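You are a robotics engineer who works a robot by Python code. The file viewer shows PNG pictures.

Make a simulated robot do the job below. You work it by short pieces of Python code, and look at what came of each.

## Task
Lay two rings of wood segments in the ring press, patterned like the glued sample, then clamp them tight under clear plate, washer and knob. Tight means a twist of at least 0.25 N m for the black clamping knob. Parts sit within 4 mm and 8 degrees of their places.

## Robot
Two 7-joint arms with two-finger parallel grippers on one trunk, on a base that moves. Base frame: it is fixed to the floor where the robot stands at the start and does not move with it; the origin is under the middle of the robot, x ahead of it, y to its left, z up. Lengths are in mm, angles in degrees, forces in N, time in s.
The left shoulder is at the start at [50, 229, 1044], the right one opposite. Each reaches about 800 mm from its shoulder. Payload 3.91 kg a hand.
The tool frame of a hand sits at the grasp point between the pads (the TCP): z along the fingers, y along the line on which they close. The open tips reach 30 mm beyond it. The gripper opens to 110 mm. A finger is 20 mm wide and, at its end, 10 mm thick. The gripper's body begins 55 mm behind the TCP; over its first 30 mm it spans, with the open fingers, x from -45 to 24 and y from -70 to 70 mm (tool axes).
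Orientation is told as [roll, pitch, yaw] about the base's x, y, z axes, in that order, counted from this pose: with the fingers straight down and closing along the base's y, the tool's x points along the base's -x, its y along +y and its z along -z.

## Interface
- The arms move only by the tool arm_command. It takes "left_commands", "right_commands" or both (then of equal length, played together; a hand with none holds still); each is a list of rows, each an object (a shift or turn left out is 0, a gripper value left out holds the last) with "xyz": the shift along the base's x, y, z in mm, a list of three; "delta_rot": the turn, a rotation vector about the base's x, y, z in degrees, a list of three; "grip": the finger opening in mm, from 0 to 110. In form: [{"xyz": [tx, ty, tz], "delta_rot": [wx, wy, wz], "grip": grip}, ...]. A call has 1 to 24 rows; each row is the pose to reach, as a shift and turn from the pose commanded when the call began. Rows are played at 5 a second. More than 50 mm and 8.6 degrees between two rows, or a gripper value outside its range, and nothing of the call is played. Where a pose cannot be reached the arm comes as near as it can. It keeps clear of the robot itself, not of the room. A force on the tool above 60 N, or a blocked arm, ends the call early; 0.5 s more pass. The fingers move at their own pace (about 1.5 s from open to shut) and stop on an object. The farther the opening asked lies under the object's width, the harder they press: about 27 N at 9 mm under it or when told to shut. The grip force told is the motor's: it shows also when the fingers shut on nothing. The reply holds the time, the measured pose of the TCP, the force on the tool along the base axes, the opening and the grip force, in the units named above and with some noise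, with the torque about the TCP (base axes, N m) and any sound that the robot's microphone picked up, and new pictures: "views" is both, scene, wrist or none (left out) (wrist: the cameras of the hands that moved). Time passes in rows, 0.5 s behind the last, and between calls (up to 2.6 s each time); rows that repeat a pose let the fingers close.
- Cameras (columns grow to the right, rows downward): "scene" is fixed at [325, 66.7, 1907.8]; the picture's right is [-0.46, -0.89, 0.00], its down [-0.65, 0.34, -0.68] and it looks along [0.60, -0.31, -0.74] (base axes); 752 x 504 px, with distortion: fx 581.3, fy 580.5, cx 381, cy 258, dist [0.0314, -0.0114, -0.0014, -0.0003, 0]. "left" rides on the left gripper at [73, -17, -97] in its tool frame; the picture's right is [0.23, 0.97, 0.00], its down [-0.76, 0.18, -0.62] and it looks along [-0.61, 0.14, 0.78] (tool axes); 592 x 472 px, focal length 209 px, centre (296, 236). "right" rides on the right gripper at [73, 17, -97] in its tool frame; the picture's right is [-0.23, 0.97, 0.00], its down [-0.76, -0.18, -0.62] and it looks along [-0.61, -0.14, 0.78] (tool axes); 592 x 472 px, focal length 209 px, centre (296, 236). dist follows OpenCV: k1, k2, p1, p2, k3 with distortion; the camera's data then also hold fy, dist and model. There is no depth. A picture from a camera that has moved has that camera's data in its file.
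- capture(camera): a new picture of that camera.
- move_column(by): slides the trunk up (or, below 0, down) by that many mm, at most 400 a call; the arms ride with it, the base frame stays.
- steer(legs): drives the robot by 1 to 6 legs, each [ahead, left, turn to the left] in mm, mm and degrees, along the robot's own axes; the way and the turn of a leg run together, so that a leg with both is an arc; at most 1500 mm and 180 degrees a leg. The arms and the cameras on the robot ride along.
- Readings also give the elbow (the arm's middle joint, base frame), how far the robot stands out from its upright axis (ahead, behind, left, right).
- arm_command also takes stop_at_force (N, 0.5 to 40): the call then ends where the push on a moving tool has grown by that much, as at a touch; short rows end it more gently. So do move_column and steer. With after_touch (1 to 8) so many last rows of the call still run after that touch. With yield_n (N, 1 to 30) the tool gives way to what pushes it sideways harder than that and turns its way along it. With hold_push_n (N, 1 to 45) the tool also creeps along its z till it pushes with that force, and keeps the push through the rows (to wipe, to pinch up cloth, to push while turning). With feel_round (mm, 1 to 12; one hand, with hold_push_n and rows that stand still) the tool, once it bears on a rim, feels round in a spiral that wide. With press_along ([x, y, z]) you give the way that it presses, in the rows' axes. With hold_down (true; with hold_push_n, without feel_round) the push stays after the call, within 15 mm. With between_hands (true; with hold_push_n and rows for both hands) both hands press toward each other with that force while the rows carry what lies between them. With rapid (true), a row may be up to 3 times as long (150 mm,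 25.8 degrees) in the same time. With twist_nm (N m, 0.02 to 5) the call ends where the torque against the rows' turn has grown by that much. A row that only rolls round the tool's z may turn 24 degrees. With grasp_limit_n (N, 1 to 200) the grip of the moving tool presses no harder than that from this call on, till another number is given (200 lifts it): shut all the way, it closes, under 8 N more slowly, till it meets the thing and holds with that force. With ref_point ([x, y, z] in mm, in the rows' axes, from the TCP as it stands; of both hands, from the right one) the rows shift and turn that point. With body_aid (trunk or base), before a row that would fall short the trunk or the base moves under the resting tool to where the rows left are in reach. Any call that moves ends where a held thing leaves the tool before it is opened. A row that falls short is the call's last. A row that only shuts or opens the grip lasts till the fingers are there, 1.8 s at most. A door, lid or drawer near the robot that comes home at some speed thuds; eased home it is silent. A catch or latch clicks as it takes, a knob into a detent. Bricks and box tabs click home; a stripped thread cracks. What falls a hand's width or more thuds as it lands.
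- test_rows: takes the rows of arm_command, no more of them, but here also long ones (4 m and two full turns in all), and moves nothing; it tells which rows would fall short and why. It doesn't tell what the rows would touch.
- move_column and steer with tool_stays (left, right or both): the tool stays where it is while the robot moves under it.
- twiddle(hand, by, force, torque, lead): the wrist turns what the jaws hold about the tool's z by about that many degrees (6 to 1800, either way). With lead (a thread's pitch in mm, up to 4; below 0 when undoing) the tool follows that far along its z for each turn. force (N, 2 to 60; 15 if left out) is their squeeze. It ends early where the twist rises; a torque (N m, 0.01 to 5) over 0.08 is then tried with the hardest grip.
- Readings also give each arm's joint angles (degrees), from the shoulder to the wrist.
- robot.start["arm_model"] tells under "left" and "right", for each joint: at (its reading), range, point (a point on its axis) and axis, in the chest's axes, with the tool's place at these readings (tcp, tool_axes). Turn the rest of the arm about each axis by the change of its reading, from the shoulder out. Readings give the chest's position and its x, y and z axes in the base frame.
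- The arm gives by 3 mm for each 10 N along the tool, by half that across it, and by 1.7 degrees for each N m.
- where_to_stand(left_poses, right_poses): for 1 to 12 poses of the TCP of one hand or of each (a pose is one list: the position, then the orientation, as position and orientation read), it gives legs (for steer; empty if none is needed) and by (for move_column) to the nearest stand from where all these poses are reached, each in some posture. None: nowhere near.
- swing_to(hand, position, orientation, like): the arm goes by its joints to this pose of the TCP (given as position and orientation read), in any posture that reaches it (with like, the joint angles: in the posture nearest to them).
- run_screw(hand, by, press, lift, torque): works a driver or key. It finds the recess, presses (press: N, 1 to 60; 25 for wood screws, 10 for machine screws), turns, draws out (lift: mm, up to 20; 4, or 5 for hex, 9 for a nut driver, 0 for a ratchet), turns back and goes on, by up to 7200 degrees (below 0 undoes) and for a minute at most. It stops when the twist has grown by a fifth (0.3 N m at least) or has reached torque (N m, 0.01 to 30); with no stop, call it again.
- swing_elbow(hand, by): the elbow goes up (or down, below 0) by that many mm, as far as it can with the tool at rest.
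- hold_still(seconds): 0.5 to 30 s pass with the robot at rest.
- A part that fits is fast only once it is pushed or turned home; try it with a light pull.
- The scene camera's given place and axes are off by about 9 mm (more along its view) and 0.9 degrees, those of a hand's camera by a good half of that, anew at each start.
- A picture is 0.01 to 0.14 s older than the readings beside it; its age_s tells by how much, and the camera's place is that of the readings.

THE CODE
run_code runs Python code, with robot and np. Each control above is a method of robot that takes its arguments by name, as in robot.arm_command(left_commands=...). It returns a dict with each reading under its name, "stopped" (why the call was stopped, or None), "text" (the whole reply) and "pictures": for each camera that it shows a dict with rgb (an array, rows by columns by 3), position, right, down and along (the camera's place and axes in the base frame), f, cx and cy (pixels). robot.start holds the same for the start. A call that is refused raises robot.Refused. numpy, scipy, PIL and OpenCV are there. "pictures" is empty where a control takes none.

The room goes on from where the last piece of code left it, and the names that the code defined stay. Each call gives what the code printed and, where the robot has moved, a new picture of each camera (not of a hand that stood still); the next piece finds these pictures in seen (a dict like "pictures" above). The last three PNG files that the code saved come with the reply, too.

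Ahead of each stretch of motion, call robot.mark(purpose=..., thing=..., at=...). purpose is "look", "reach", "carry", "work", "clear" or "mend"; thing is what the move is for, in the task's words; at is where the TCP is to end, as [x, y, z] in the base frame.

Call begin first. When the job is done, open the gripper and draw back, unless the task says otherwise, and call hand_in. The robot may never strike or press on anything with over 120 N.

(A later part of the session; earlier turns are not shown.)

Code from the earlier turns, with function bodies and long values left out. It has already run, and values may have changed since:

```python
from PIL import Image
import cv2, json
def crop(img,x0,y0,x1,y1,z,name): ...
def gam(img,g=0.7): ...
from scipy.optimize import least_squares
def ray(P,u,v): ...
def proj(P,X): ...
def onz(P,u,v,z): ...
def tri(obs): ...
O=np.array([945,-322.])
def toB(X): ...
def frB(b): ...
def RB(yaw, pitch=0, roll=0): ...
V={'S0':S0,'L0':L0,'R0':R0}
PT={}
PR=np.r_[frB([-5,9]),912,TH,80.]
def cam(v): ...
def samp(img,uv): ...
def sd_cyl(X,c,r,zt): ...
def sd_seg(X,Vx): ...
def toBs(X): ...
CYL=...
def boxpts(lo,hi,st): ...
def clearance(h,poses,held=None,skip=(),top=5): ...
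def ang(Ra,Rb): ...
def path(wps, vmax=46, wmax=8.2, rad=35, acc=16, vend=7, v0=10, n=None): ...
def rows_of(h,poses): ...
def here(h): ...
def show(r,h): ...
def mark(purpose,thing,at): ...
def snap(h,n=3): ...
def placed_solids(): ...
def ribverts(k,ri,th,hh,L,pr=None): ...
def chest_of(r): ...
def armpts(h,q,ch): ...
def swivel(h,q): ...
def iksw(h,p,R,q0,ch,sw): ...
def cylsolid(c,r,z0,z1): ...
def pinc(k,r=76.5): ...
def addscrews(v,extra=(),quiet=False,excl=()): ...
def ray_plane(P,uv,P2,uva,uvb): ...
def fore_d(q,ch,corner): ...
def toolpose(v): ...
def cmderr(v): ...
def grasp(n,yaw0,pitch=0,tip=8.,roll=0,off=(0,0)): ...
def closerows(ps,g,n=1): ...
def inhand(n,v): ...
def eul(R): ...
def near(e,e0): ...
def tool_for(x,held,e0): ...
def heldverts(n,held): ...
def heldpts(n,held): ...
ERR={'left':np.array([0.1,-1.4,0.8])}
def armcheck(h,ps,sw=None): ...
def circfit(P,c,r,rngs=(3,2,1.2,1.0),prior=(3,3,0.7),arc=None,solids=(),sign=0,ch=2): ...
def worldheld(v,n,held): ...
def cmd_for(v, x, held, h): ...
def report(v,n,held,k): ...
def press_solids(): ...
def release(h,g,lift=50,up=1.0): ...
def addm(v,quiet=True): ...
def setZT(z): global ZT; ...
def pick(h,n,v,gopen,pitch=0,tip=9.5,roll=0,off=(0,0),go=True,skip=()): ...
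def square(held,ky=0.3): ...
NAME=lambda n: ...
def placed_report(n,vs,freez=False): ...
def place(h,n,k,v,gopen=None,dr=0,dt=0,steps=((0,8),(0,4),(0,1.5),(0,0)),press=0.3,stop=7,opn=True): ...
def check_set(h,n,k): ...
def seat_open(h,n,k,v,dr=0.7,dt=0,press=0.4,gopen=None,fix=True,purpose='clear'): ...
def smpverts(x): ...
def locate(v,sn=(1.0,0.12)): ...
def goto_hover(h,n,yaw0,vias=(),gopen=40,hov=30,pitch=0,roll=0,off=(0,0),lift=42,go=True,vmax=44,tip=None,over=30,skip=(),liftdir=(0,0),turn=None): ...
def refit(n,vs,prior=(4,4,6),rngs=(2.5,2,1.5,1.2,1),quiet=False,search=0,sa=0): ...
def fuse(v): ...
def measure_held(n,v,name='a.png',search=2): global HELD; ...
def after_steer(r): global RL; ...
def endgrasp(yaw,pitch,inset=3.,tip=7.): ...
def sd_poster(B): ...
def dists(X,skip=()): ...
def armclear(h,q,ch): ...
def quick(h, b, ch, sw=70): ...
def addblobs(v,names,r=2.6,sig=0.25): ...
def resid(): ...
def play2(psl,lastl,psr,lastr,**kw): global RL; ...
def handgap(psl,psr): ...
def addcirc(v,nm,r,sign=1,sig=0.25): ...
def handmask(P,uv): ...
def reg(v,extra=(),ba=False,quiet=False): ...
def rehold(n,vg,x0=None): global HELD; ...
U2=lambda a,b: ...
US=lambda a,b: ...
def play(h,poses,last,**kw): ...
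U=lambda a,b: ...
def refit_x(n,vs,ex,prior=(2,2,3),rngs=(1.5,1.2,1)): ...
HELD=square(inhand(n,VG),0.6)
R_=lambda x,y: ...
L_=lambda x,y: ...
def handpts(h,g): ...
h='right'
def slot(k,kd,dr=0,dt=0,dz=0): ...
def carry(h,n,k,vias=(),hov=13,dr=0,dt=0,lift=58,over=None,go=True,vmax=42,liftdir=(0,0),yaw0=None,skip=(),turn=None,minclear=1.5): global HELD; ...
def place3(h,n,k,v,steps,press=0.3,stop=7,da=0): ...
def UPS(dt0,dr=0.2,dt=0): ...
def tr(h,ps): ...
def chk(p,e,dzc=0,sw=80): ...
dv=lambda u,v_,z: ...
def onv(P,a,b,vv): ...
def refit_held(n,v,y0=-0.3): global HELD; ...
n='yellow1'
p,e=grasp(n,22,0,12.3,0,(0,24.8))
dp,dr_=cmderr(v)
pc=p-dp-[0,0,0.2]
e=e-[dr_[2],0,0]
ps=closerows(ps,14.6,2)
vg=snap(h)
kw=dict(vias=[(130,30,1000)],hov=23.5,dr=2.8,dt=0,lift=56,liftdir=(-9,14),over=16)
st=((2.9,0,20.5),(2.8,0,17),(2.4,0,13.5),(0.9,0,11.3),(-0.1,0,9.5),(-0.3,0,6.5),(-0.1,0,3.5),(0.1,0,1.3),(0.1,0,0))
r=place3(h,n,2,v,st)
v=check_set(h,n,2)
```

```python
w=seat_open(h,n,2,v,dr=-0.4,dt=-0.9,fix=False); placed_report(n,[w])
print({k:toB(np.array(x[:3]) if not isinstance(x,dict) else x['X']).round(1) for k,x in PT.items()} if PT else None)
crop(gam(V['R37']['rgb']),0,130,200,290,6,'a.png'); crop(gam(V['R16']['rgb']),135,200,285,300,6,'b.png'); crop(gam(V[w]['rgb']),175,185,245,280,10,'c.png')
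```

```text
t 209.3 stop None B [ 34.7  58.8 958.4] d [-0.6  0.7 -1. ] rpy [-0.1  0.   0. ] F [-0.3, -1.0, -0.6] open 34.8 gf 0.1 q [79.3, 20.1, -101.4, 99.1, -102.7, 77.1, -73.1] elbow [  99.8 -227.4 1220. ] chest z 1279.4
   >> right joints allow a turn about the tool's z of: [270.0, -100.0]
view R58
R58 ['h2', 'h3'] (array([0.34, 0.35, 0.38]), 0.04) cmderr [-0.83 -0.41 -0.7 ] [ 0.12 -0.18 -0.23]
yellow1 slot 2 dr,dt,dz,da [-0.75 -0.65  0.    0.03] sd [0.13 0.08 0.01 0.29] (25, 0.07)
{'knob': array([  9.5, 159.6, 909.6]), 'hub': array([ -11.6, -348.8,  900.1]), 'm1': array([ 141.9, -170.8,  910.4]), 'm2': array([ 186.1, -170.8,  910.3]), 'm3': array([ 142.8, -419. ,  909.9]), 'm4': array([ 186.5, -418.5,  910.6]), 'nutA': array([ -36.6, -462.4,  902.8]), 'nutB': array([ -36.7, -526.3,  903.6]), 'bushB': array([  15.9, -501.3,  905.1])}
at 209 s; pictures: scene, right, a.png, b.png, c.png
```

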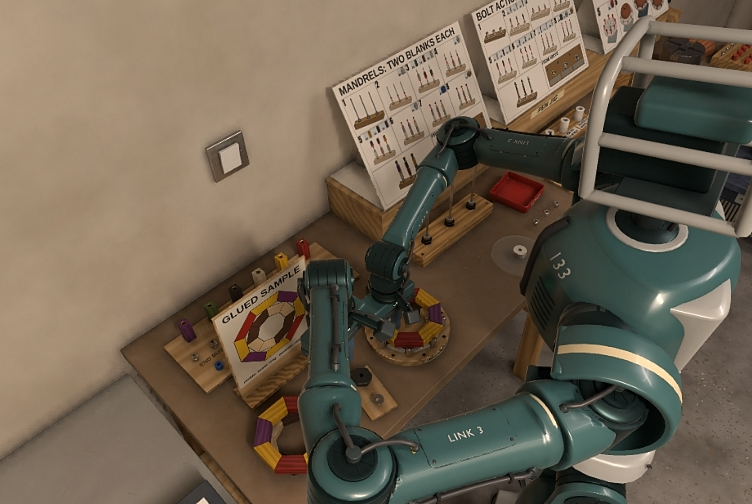

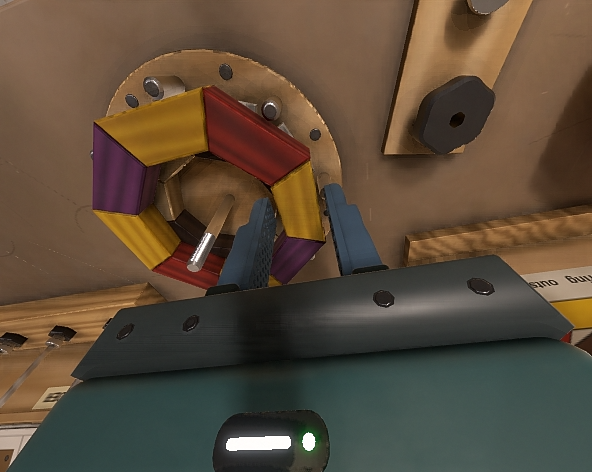

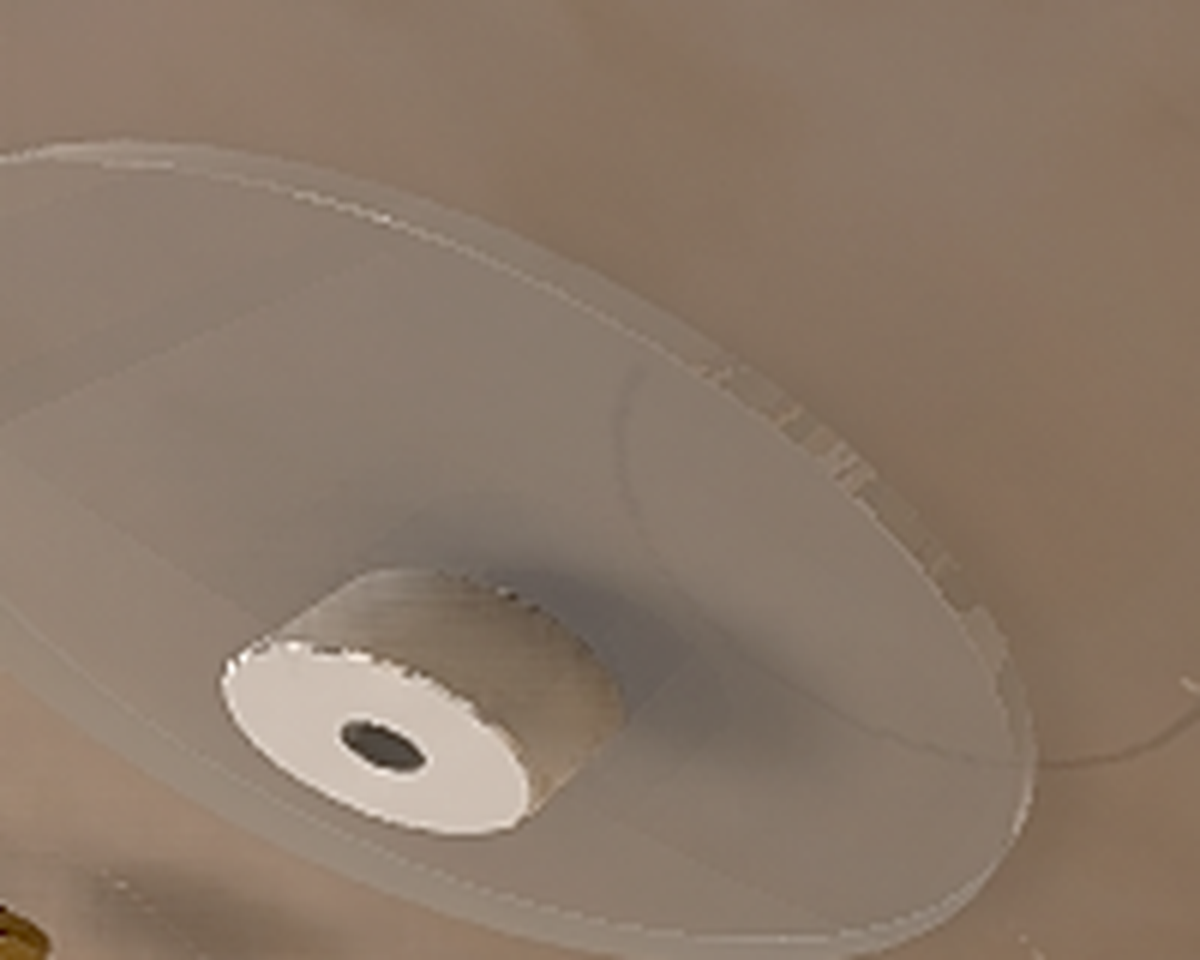

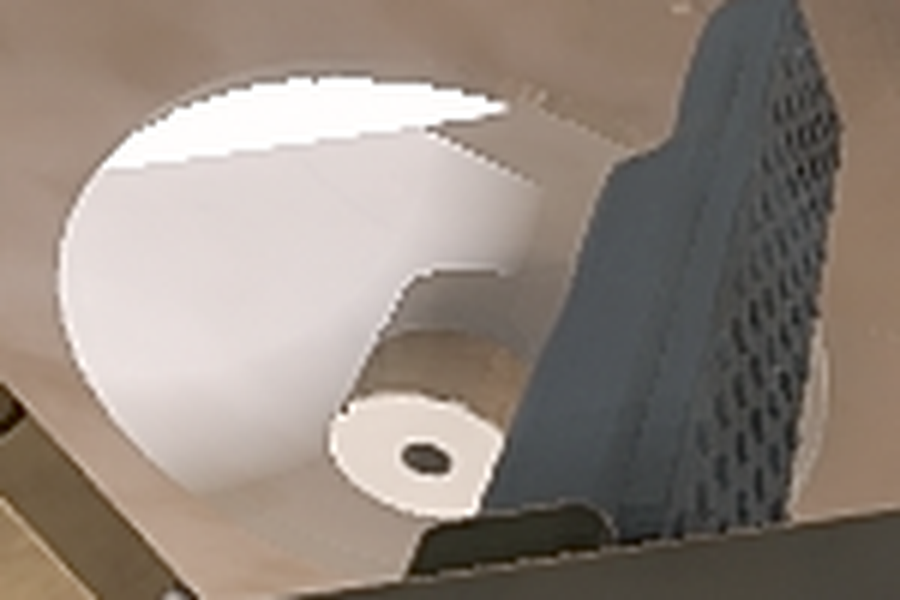

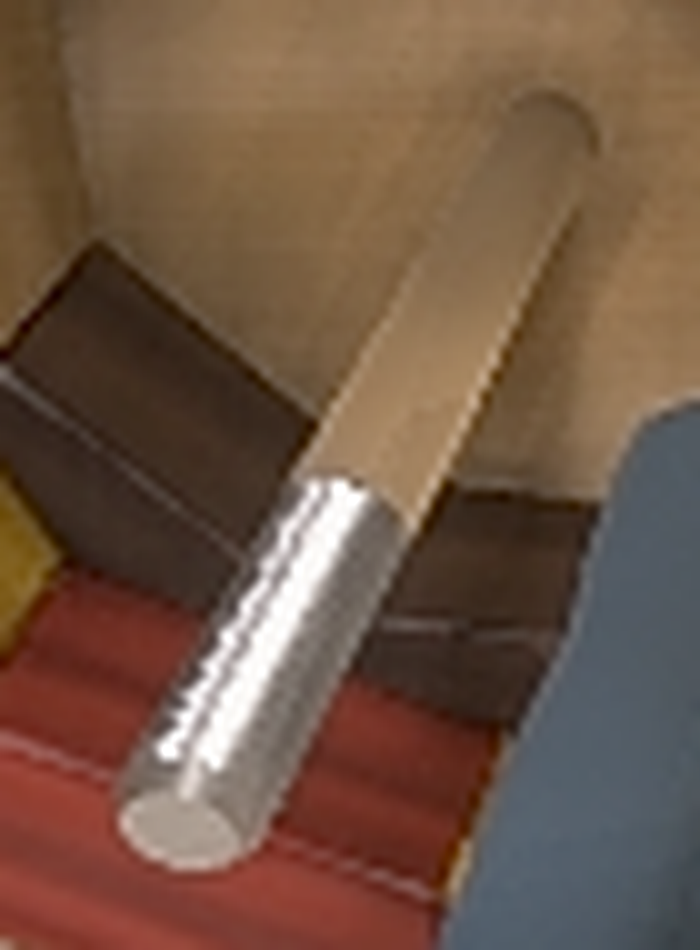

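```python
hub=frB((-11.6,-348.8,900.1))
for vv in['R36','R37','R16']:
    P=cam(vv)
    for nm,r_ in[('hole',4.2),('hub',15.5)]:
        o=circfit(P,hub,r_,rngs=(2,1.2,1)); 
        if o: print(vv,nm,toB(np.r_[o[0][:2],900]).round(2)[:2],o[0][2].round(2),np.round(o[1:],2))
P=cam('R37')
def onax(P,a,b,c,r):
    # height at which the ray meets the near side of a vertical cylinder
    o,d=ray(P,a,b); q=o[:2]-c[:2]; A=d[:2]@d[:2]; B_=2*q@d[:2]; C=q@q-r*r; s=(-B_-np.sqrt(max(B_*B_-4*A*C,0)))/(2*A); return (o+s*d)[2]
f=lambda x,y:(x/6-.5,130+y/6-.5)
print('hub foot z',[round(onax(P,*f(x,y),hub,15.5),1) for x,y in[(500,590),(560,630),(450,573)]])
print('plate bottom r',[round(np.linalg.norm(onz(P,*f(x,y),878.5)[:2]-hub[:2]),1) for x,y in[(400,195),(600,283),(800,408),(950,562)]])
for z in(882,883,884,885,886): print(z,'top r',[round(np.linalg.norm(onz(P,*f(x,y),z)[:2]-hub[:2]),1) for x,y in[(385,217),(600,318),(800,445),(950,602),(760,940),(400,856),(150,728)]])
tiles=[]
for vv in['R19','R24','R29','R34','R39','R45','R50','R58']:
    uv=proj(cam(vv),np.r_[PR[:2],975])[0]; x0,y0=int(uv[0])-16,int(uv[1])-16; t=cv2.resize(gam(V[vv]['rgb'])[y0:y0+32,x0:x0+32],None,fx=9,fy=9,interpolation=cv2.INTER_CUBIC)
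    a=np.radians(np.arange(0,360,30)); q=(proj(cam(vv),np.c_[PR[0]+3*np.cos(a),PR[1]+3*np.sin(a),np.full(12,975)])-[x0,y0]+.5)*9
    for u_ in q: cv2.circle(t,(int(u_[0]),int(u_[1])),1,(0,255,255),-1)
    tiles.append(t); print(vv,x0,y0)
Image.fromarray(np.vstack([np.hstack(tiles[:4]),np.hstack(tiles[4:])])).save('a.png')
```

```text
R36 hole [ -11.6 -348.8] 4.2 [ 0.1  1.  53.3]
R36 hub [ -11.7 -348.1] 15.84 [ 0.2  1.  31.8]
R37 hole [ -11.6 -348.8] 4.22 [ 0.1  1.  51.1]
R37 hub [ -11.8 -348. ] 15.88 [ 0.3  1.  31.9]
R16 hole [ -11.7 -348.9] 4.03 [ 0.1  1.  58.4]
R16 hub [ -11.8 -348.3] 15.41 [ 0.1  0.6 38.7]
hub foot z [np.float64(883.9), np.float64(884.8), np.float64(883.5)]
plate bottom r [np.float64(65.5), np.float64(64.9), np.float64(65.4), np.float64(64.9)]
882 top r [np.float64(64.7), np.float64(63.6), np.float64(64.4), np.float64(64.5), np.float64(60.0), np.float64(57.0), np.float64(59.3)]
883 top r [np.float64(65.5), np.float64(64.6), np.float64(65.4), np.float64(65.4), np.float64(58.9), np.float64(55.0), np.float64(57.4)]
884 top r [np.float64(66.3), np.float64(65.6), np.float64(66.5), np.float64(66.3), np.float64(57.7), np.float64(53.0), np.float64(55.5)]
885 top r [np.float64(67.1), np.float64(66.6), np.float64(67.6), np.float64(67.3), np.float64(56.6), np.float64(51.1), np.float64(53.6)]
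886 top r [np.float64(67.9), np.float64(67.6), np.float64(68.6), np.float64(68.2), np.float64(55.6), np.float64(49.1), np.float64(51.7)]
R19 409 215
R24 412 217
R29 411 217
R34 412 216
R39 175 254
R45 175 254
R50 173 253
R58 175 253
at 209 s; pictures: a.png
```

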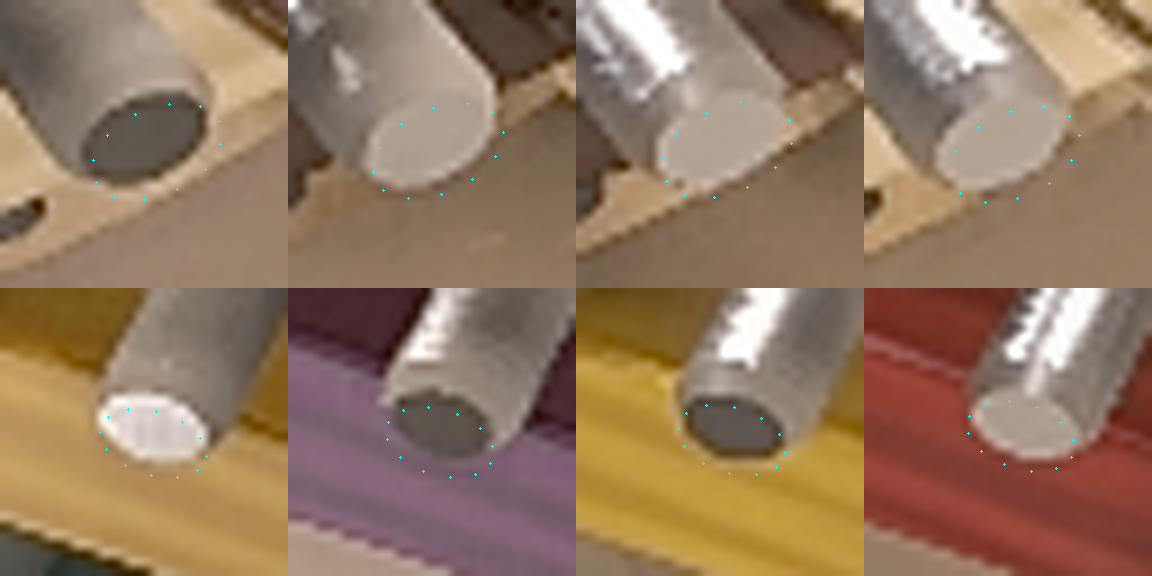

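```python
obs=[]
for vv,(cx_,cy_) in zip(['R19','R24','R29','R34','R39','R45','R50','R58'],[(146,137),(142,138),(143,137),(137,140),(153,139),(156,137),(157,138),(161,137)]):
    uv=proj(cam(vv),np.r_[PR[:2],975])[0]; x0,y0=int(uv[0])-16,int(uv[1])-16; obs.append((cam(vv),x0+cx_/9-.5,y0+cy_/9-.5))
ROD,e_=tri(obs); print(toB(ROD).round(2),toB(PR[:3]).round(2),e_)
h='right'; p0,e0,g=here(h); e=np.array([-30.,0,0]); pg=np.r_[hub[:2],917.5]; pe=pg-ERR[h]
wps=[here(h),(p0+[0,0,62],e0,g,24),(frB((42,-120,1016)),e0+(e-e0)*.45,48,50),(frB((34,-290,985)),e0+(e-e0)*.9,50,45),(pe+np.r_[frB((3,2))-O,44],e,50,15),(pe+[0,0,26],e,50)]
ps,last=path(wps,vmax=44); print(len(ps),clearance(h,[(a+ERR[h],b,c) for a,b,c in ps]),armcheck(h,ps)); print(tr(h,ps))
```

```text
[ 33.7  -0.3 974. ] [ 33.7  -0.5 896.5] [array([-0.2,  0.3]), array([-0.4, -0.1]), array([-0. , -0.1]), array([0.6, 0.2]), array([0.5, 0.4]), array([0.1, 0.4]), array([ 0.7, -0. ]), array([ 0.5, -0.2])]
15 [('yellow1', (3.5, 0)), ('purple2', (11.4, 0)), ('pins', (12.1, 0)), ('red2', (12.8, 0)), ('hub', (13.0, 14))] ('arm', {'fore': ('card', 106), 'elbow': ('m1', 84), 'upper': ('m1', 102)}, 'ikerr', 0, 'q end', array([ 113.,  120., -144.,  139., -124.,   78.,  -96.]), 'sw', 88)
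every row is in reach
at 209 s; pictures: scene
```

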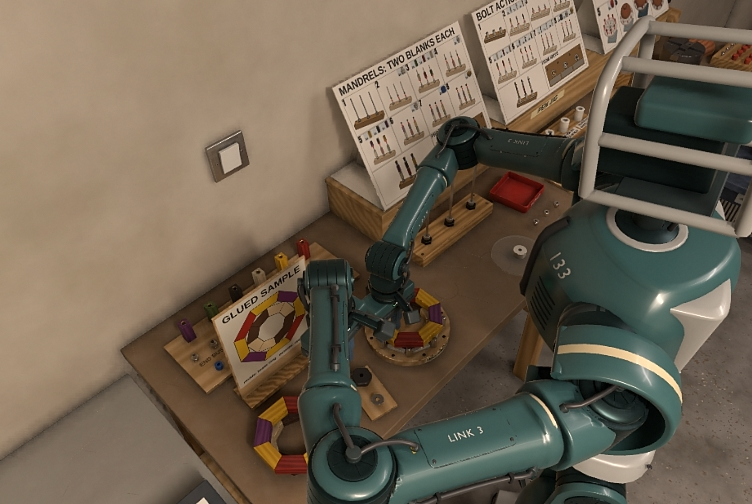

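```python
print(clearance(h,[(a+ERR[h],b,c) for a,b,c in ps],top=9))
mark('reach','clear plate',pg)
play(h,ps,last); v=snap(h); reg(v); vH=v
P=cam(v)
for nm,r_ in[('hole',4.2),('hub',15.5)]:
    o=circfit(P,hub,r_,rngs=(3,2,1.2,1))
    if o: print(nm,toB(np.r_[o[0][:2],900]).round(2)[:2],o[0][2].round(2),np.round(o[1:],2))
crop(gam(V[v]['rgb']),180,80,430,290,4,'a.png')
```

```text
[('yellow1', (3.5, 0)), ('purple2', (11.4, 0)), ('pins', (12.1, 0)), ('red2', (12.8, 0)), ('hub', (13.0, 14)), ('rod', (13.5, 4)), ('light1', (21.0, 0)), ('dark2', (21.1, 0)), ('light2', (30.0, 0))]
t 212.8 stop None B [ -11.1 -349.8  942.9] d [ 0.2 -0.2 -1.2] rpy [ -0.1   0.1 -29.9] F [0.8, 0.1, -0.3] open 50.1 gf 0.1 q [75.5, 106.3, -117.9, 138.6, -121.3, 60.5, -85.0] elbow [-133.4 -576.4 1290.7] chest z 1281.5
   >> right joints allow a turn about the tool's z of: [270.0, -90.0]
view R59
R59 ['hub'] (array([0.53, 0.4 , 0.93]), 0.04) cmderr [ 0.69  0.23 -1.38] [-0.02  0.15  0.18]
hole [ -11.6 -348.9] 4.24 [ 0.1  1.  34.1]
hub [ -11.9 -348.6] 15.77 [ 0.1  1.  30.4]
at 213 s; pictures: scene, right, a.png
```

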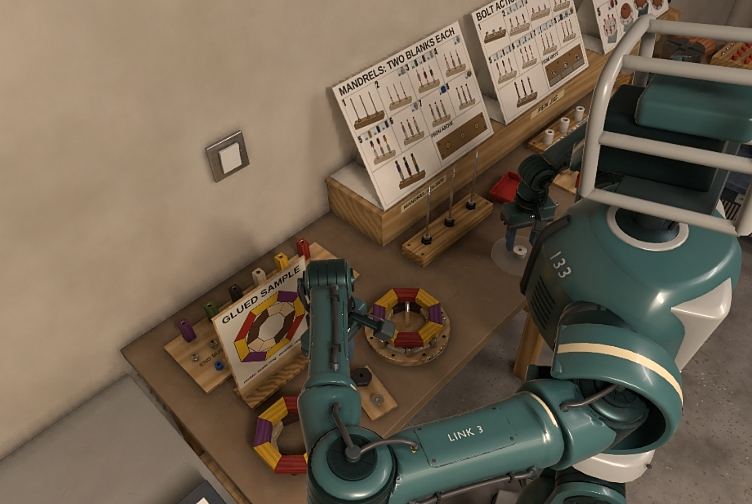

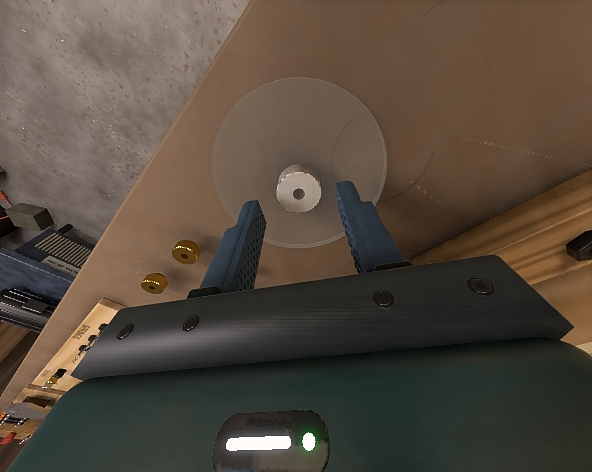

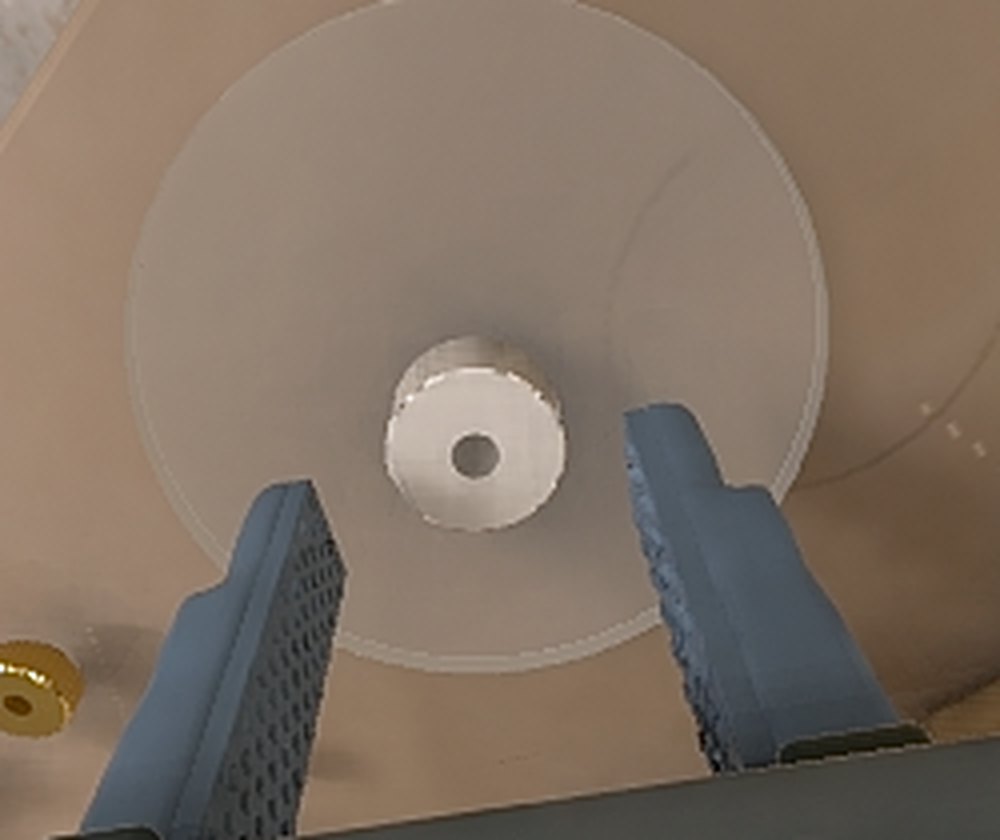

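```python
dp,dr_=cmderr(v); p0,e0,g=here(h); pc=np.r_[hub[:2],917.5]-dp*[1,1,0.8]
ps,last=path([here(h),(pc+[0,0,12],e0,50,6),(pc,e0,46)],vmax=22,vend=4); ps=closerows(ps,21,2); last[6]=21
r=play(h,ps,last); vg=snap(h)
P=cam(vg); p,R=toolpose(vg)
for nm,r_ in[('hole',4.2),('hub',15.8)]:
    o=circfit(P,hub,r_,rngs=(3,2,1.2,1))
    if o: print(nm,toB(np.r_[o[0][:2],900]).round(2)[:2],o[0][2].round(2),np.round(o[1:],2),'in tool',(R.T@(np.r_[o[0][:2],hub[2]]-p)).round(2))
print(cmderr(vg)); crop(gam(V[vg]['rgb']),180,80,430,290,4,'a.png')
```

```text
t 214.6 stop None B [ -12.9 -348.3  917. ] d [-0.7  0.3 -1.6] rpy [  0.2   0.  -29.9] F [-0.1, -0.5, -0.4] open 31.4 gf 26.4 q [73.5, 102.0, -121.7, 135.5, -126.1, 55.7, -80.7] elbow [-113.7 -567.7 1286.6] chest z 1281.5
   >> right joints allow a turn about the tool's z of: [260.0, -90.0]
view R60
hole [ -10.  -349.9] 4.35 [ 0.1  1.  22.1] in tool [-1.6 -0.6 18.5]
hub [ -10.3 -349.5] 15.89 [ 0.2  0.7 11.6] in tool [-1.2 -0.4 18.5]
(array([ 1.1,  0.5, -0. ]), array([ 0.2, -0. ,  0.1]))
at 215 s; pictures: scene, right, a.png
```

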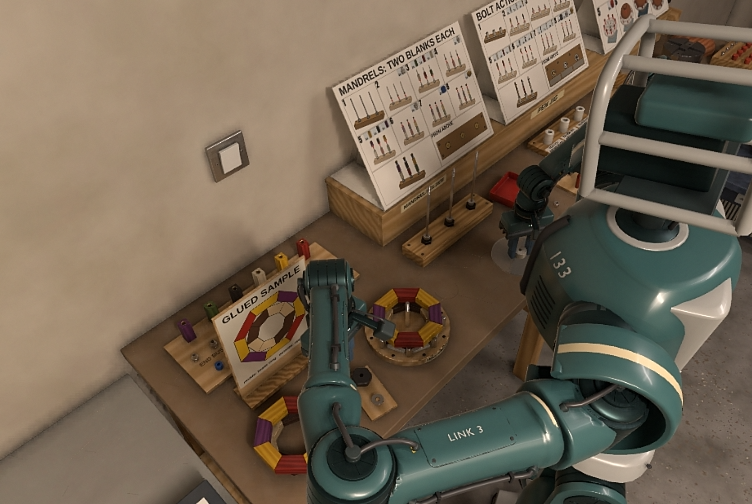

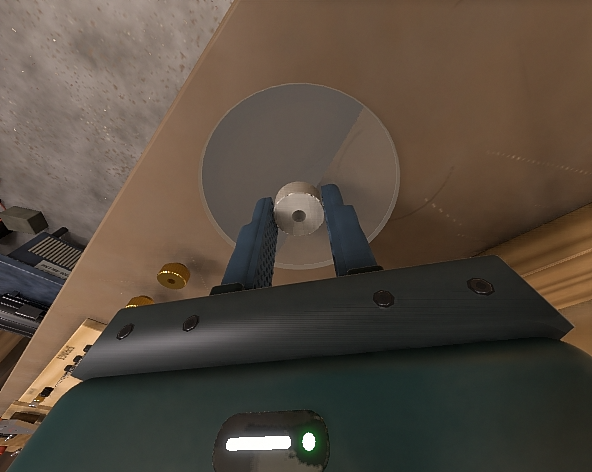

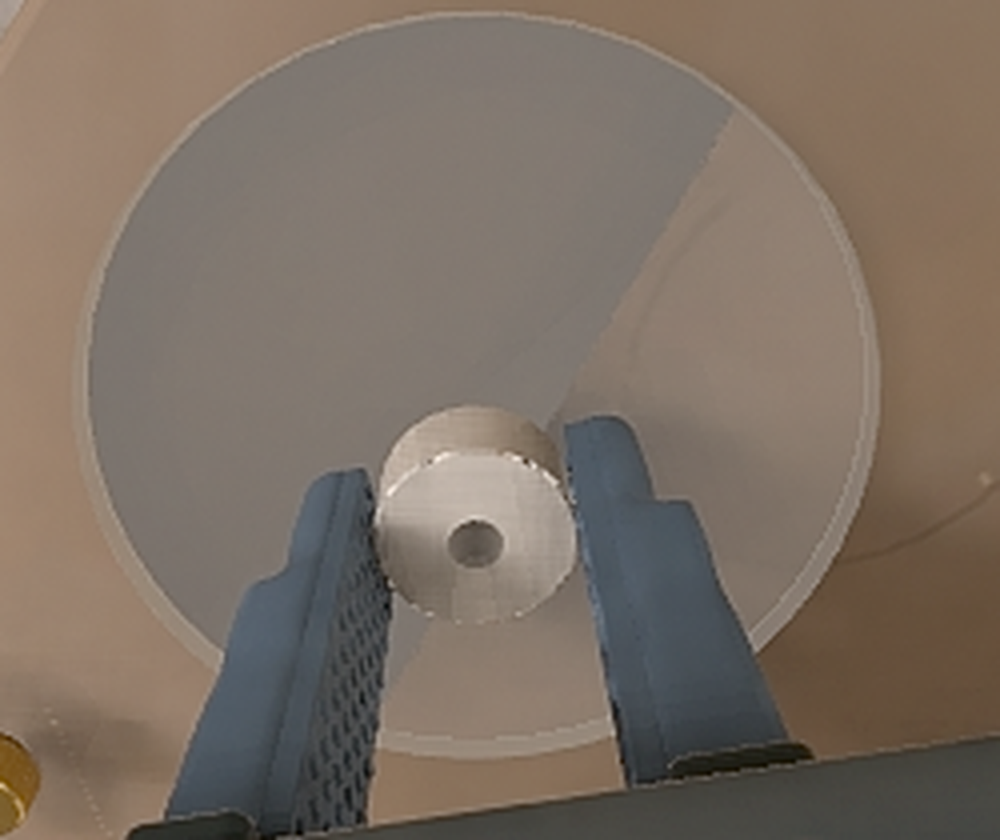

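```python
def rimfit(v,c,z,r0,sign):
    P=cam(v); p,R=toolpose(v); a0=np.degrees(np.arctan2(R[1,0],R[0,0]))
    return circfit(P,np.r_[c[:2],z],r0,rngs=(1.5,1.2,1),arc=a0+np.arange(45,316,5),sign=sign)
for vv in(vH,vg):
    P=cam(vv); p,R=toolpose(vv); oh=circfit(P,hub,4.25,rngs=(3,2,1.2,1))[0]
    print(vv,'TCP',toB(p).round(2),'hole',toB(np.r_[oh[:2],0]).round(2))
    for z,r0,sg in[(883.5,65,-1),(878.5,64.5,1),(878.5,64.5,0)]:
        o=rimfit(vv,oh,z,r0,sg); print('  ',z,sg,toB(np.r_[o[0][:2],z]).round(2),o[0][2].round(2),np.round(o[1:],2))
def drawc(v,cs,box,z=5,name='a.png'):
    x0,y0,x1,y1=box; im=cv2.resize(gam(V[v]['rgb'])[y0:y1,x0:x1],None,fx=z,fy=z,interpolation=cv2.INTER_CUBIC); a=np.radians(np.arange(0,360,6))
    for c,r in cs:
        for q in (proj(cam(v),np.c_[c[0]+r*np.cos(a),c[1]+r*np.sin(a),np.full(len(a),c[2])])-[x0,y0]+.5)*z: cv2.circle(im,(int(q[0]),int(q[1])),1,(0,255,255),-1)
    Image.fromarray(im).save(name)
drawc(vg,[(np.r_[oh[:2],883.5],65),(np.r_[oh[:2],878.5],65),(np.r_[oh[:2],900.1],4.25),(np.r_[oh[:2],883.5],16)],(190,75,410,280))
```

```text
R59 TCP [ -10.5 -349.6  942.7] hole [ -11.6 -348.9    0. ]
   883.5 -1 [ -13.7 -347.6  883.5] 63.17 [0.1 0.8 5.1]
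   878.5 1 [ -10.9 -348.9  878.5] 65.48 [0.2 0.8 3.2]
   878.5 0 [ -11.9 -348.7  878.5] 64.96 [0.1 0.8 5.8]
R60 TCP [ -11.2 -348.6  918.6] hole [ -10.  -349.9    0. ]
   883.5 -1 [ -12.7 -348.5  883.5] 64.0 [0.1 0.7 4. ]
   878.5 1 [ -10.7 -349.9  878.5] 65.29 [0.1 0.7 1.6]
   878.5 0 [ -10.3 -349.5  878.5] 65.73 [0.1 0.7 9. ]
at 215 s; pictures: a.png
```

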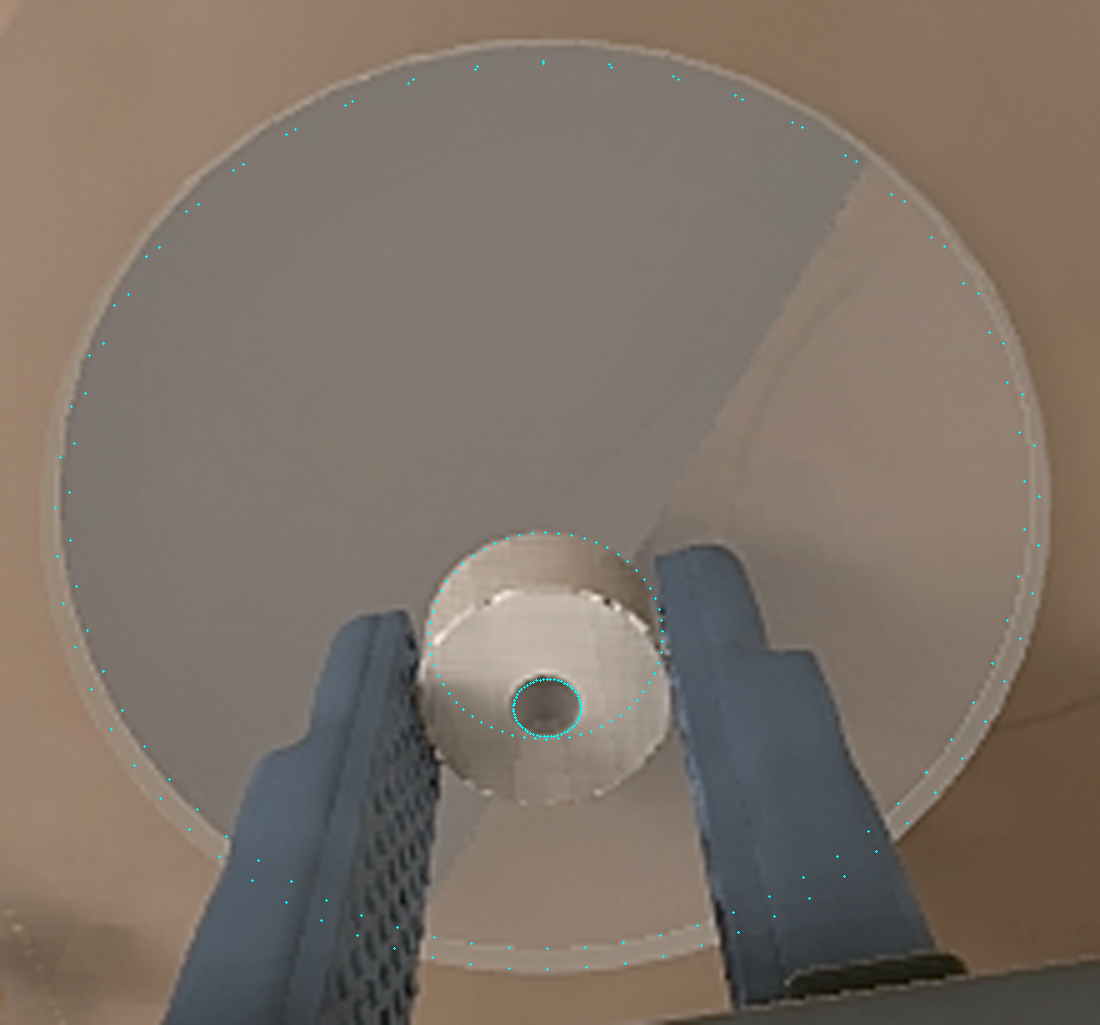

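```python
def rimpts(v,c,z):
    P=cam(v); p,R=toolpose(v); a0=np.arctan2(R[1,0],R[0,0]); A=a0+np.radians(np.arange(0,360,4)); rr=np.arange(60,73,0.2); out=[]
    L=cv2.GaussianBlur(P['rgb'].astype(np.float32),(0,0),0.6)
    for a in A:
        X=np.c_[c[0]+rr*np.cos(a),c[1]+rr*np.sin(a),np.full(len(rr),z)]; uv=proj(P,X)
        if handmask(P,uv).any(): continue
        pr=np.mean([samp(L,proj(P,np.c_[c[0]+rr*np.cos(a+d),c[1]+rr*np.sin(a+d),np.full(len(rr),z)])) for d in np.radians([-1.5,-.75,0,.75,1.5])],0)
        b=pr[:,2]; g=b[4:]-b[:-4]; k=g.argmin(); out.append((np.degrees(a-a0),rr[k+2],-g[k],*uv[k+2]))
    return np.array(out)
res={}
for vv in(vH,vg):
    P=cam(vv); oh=circfit(P,hub,4.25,rngs=(3,2,1.2,1))[0]; o=rimpts(vv,oh,883.5); res[vv]=o
    print(vv,[(int(round(a)),round(r_,1)) for a,r_ in o[::3,:2]])
    ok=o[:,2]>1.5; a=np.radians(o[ok,0]); sol=least_squares(lambda x:(x[0]+x[1]*np.cos(a)+x[2]*np.sin(a)-o[ok,1])/.2,[66,0,0],loss='cauchy'); print('R,dx,dy',sol.x.round(2),np.median(abs(sol.fun))*.2, 'cam h',P['position'][2]-883.5)
```

```text
R59 [(0, np.float64(65.8)), (12, np.float64(65.6)), (24, np.float64(65.8)), (36, np.float64(65.4)), (48, np.float64(65.4)), (60, np.float64(65.8)), (72, np.float64(65.6)), (84, np.float64(65.8)), (96, np.float64(65.8)), (144, np.float64(65.8)), (156, np.float64(65.8)), (168, np.float64(65.6)), (180, np.float64(65.6)), (192, np.float64(65.8)), (204, np.float64(65.8)), (256, np.float64(65.6)), (268, np.float64(65.6)), (280, np.float64(65.4)), (292, np.float64(65.6)), (304, np.float64(65.6)), (316, np.float64(65.6)), (328, np.float64(65.6)), (340, np.float64(65.8)), (352, np.float64(65.8))]
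R,dx,dy [65.7 -0.   0.1] 0.07885050813067096 cam h 151.27041937610556
R60 [(0, np.float64(67.0)), (12, np.float64(66.8)), (24, np.float64(66.6)), (36, np.float64(66.4)), (48, np.float64(66.4)), (60, np.float64(66.6)), (72, np.float64(66.6)), (84, np.float64(66.8)), (96, np.float64(66.6)), (108, np.float64(66.6)), (160, np.float64(66.4)), (240, np.float64(66.8)), (252, np.float64(66.6)), (264, np.float64(66.6)), (276, np.float64(66.6)), (288, np.float64(66.4)), (300, np.float64(66.8)), (312, np.float64(66.6)), (324, np.float64(66.8)), (336, np.float64(66.8)), (348, np.float64(67.0))]
R,dx,dy [66.6  0.1 -0. ] 0.09000145117680347 cam h 127.07869572991183
at 215 s; pictures: none, as the robot has not moved
```

```python
HP=np.array([-0.7,-0.4,17.1]); PB=HP+[0,0,21.6]
a=np.radians(np.arange(0,360,8)); platepts=np.concatenate([np.c_[PB[0]+r_*np.cos(a),PB[1]+r_*np.sin(a),np.full(len(a),PB[2])] for r_ in(66,55,44,33,22,11,3)])
CYL.pop('hub',None); PT.pop('hub',None)
p0,e0,g=here(h); e=e0.copy(); pt=ROD+[0,0,7]-RB(*e)@PB; pe=pt-np.array([-0.5,0.6,-0.6])
wps=[here(h),(p0+np.r_[frB((3,2))-O,34],e0,g,20),(frB((36,-250,1000)),e,g,50),(frB((34,-110,1031)),e,g,50),(pe+[0,0,12],e,g,12),(pe,e,g)]
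ps,last=path(wps,vmax=38); cl=clearance(h,ps,platepts,skip=('bench',)); print(len(ps),cl,armcheck(h,ps)); t=tr(h,ps); print(t)
if 'every row' in t and cl[0][1][0]>3:
    mark('carry','clear plate',np.r_[ROD[:2],936.5+PB[2]])
    play(h,ps,last); v=snap(h); reg(v); p,R=toolpose(v); print('hole bottom - rod tip',(p+R@PB-ROD).round(2))
    crop(gam(V[v]['rgb']),180,70,430,290,4,'a.png'); vl=snap('left'); reg(vl); crop(gam(V[vl]['rgb']),0,0,190,200,6,'b.png')
```

```text
14 [('rod', (7.1, 13)), ('bushA', (37.9, 0)), ('nutA', (39.3, 0)), ('mbase', (55.0, 3)), ('pins', (57.8, 13))] ('arm', {'fore': ('m2', 131), 'elbow': ('m2', 213), 'upper': ('m2', 231)}, 'ikerr', 0, 'q end', array([ 107.,   24., -123.,  114.,  -85.,   60.,  -41.]), 'sw', 62)
every row is in reach
t 217.8 stop None B [  33.9   -0.8 1018.8] d [ 0.5 -0.3 -1.5] rpy [  0.2   0.  -29.9] F [-0.9, -0.6, -0.6] open 31.4 gf 26.9 q [85.2, 32.1, -98.1, 114.2, -98.3, 81.9, -41.6] elbow [ 108.6 -288.7 1254.7] chest z 1277.9
   >> right joints allow a turn about the tool's z of: [220.0, -130.0]
view R61
R61 ['h2', 'h3'] (array([0.46, 0.43, 0.61]), 0.05) cmderr [-0.77  0.17 -0.91] [0.12 0.08 0.15]
hole bottom - rod tip [-0.3 -0.3  6.7]
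view L41
L41 ['h2', 'h3', 'h4'] (array([0.64, 0.59, 0.71]), 0.11) cmderr [-0.6  -1.64 -0.47] [ 0.17 -0.12  0.2 ]
at 218 s; pictures: scene, right, a.png, b.png
```

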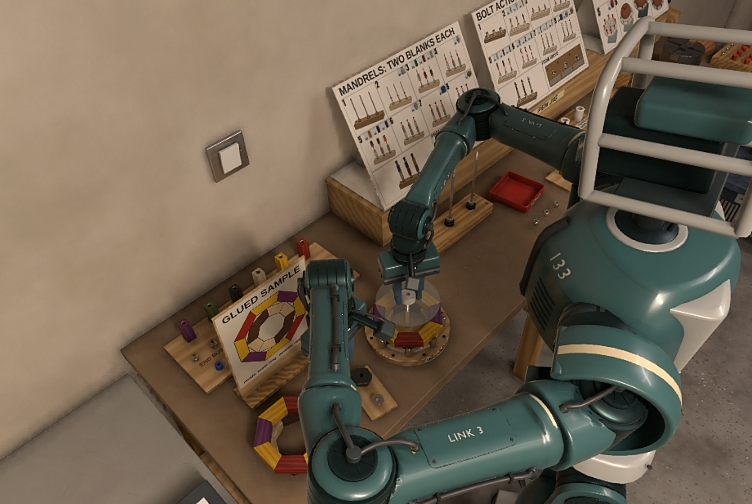

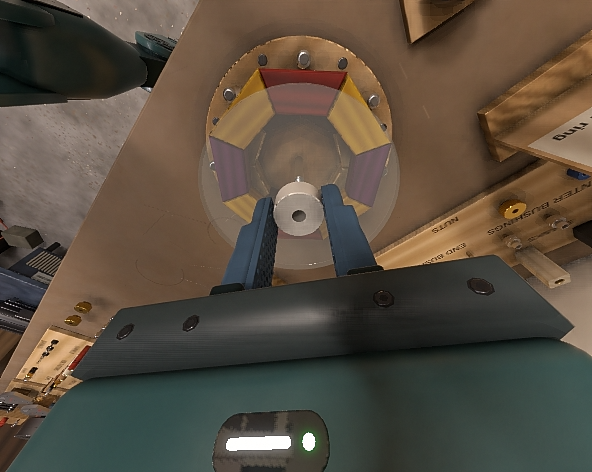

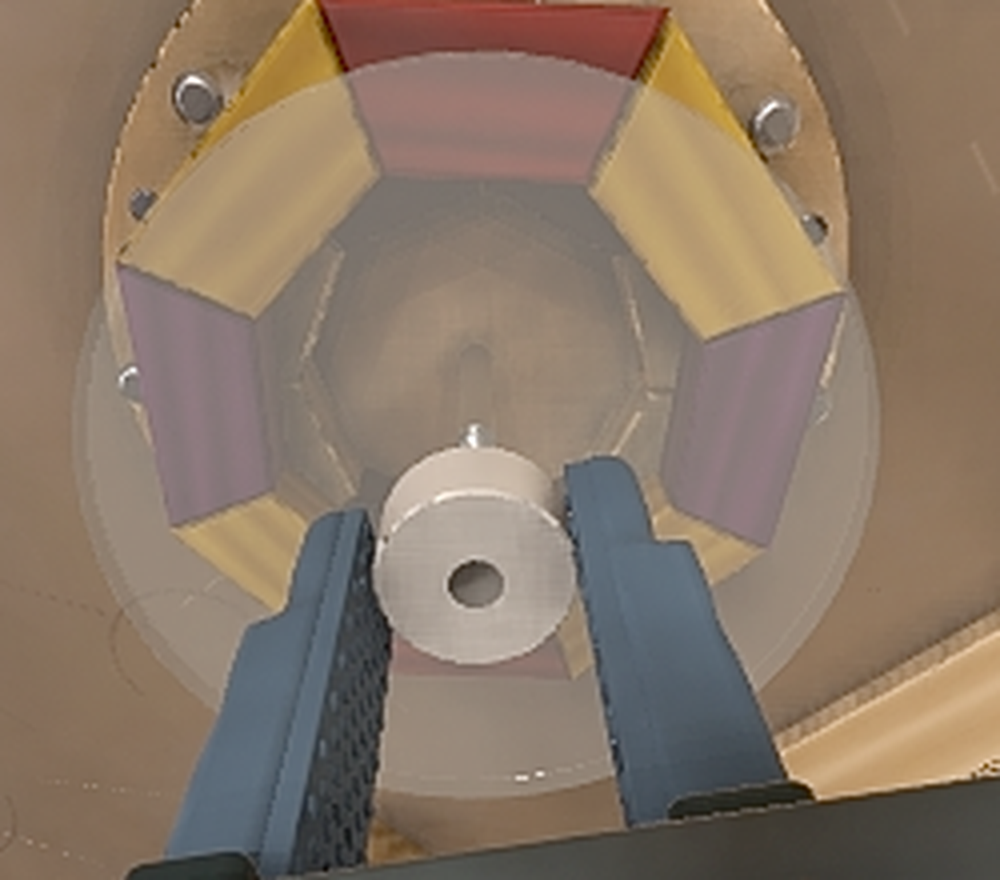

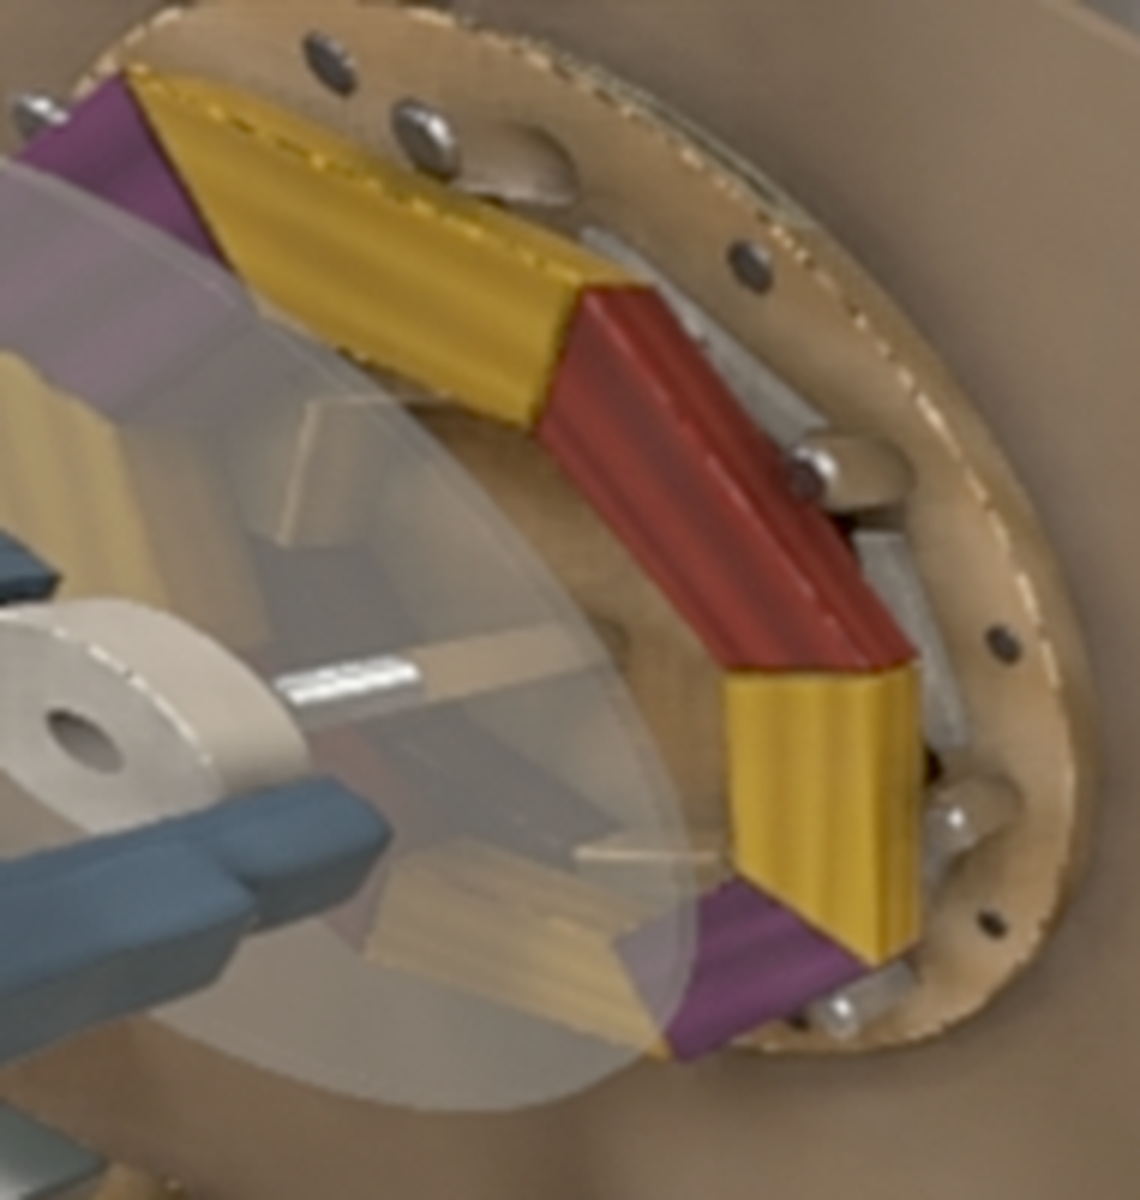

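```python
p,R=toolpose(v); Hw=p+R@HP
oR=circfit(cam(v),Hw,4.3,rngs=(2,1.2,1)); oL=circfit(cam(vl),Hw,4.3,rngs=(2,1.2,1))
print(toB(np.r_[oR[0][:2],Hw[2]]).round(2),oR[1:],toB(np.r_[oL[0][:2],Hw[2]]).round(2),oL[1:],toB(ROD).round(2))
uR=proj(cam(v),np.r_[oR[0][:2],Hw[2]])[0]; uL=proj(cam(vl),np.r_[oL[0][:2],Hw[2]])[0]
X,e_=tri([(cam(v),*uR),(cam(vl),*uL)]); print('stereo',toB(X).round(2),e_)
def drawrod(v,box,z,name):
    x0,y0,x1,y1=box; P=cam(v); im=cv2.resize(gam(P['rgb'])[y0:y1,x0:x1],None,fx=z,fy=z,interpolation=cv2.INTER_CUBIC)
    d=ROD[:2]-P['position'][:2]; t=np.array([-d[1],d[0]])/np.linalg.norm(d)
    for s in(-4,4):
        for q in (proj(P,[np.r_[ROD[:2]+s*t,zz] for zz in np.arange(897,1010,5)])-[x0,y0]+.5)*z: cv2.circle(im,(int(q[0]),int(q[1])),1,(0,255,255),-1)
    Image.fromarray(im).save(name)
drawrod(v,(270,145,330,240),10,'a.png'); drawrod(vl,(0,90,115,145),10,'b.png')
```

```text
[  33.4   -0.6 1002.2] (0.08393728604230186, 1.0, 34.1163330078125) [  33.5   -0.4 1002.2] (0.05967866071717882, 1.0, 16.865230560302734) [ 33.7  -0.3 974. ]
stereo [  33.6   -0.8 1001.9] [array([0.1, 0.1]), array([-0. , -0.1])]
at 218 s; pictures: a.png, b.png
```

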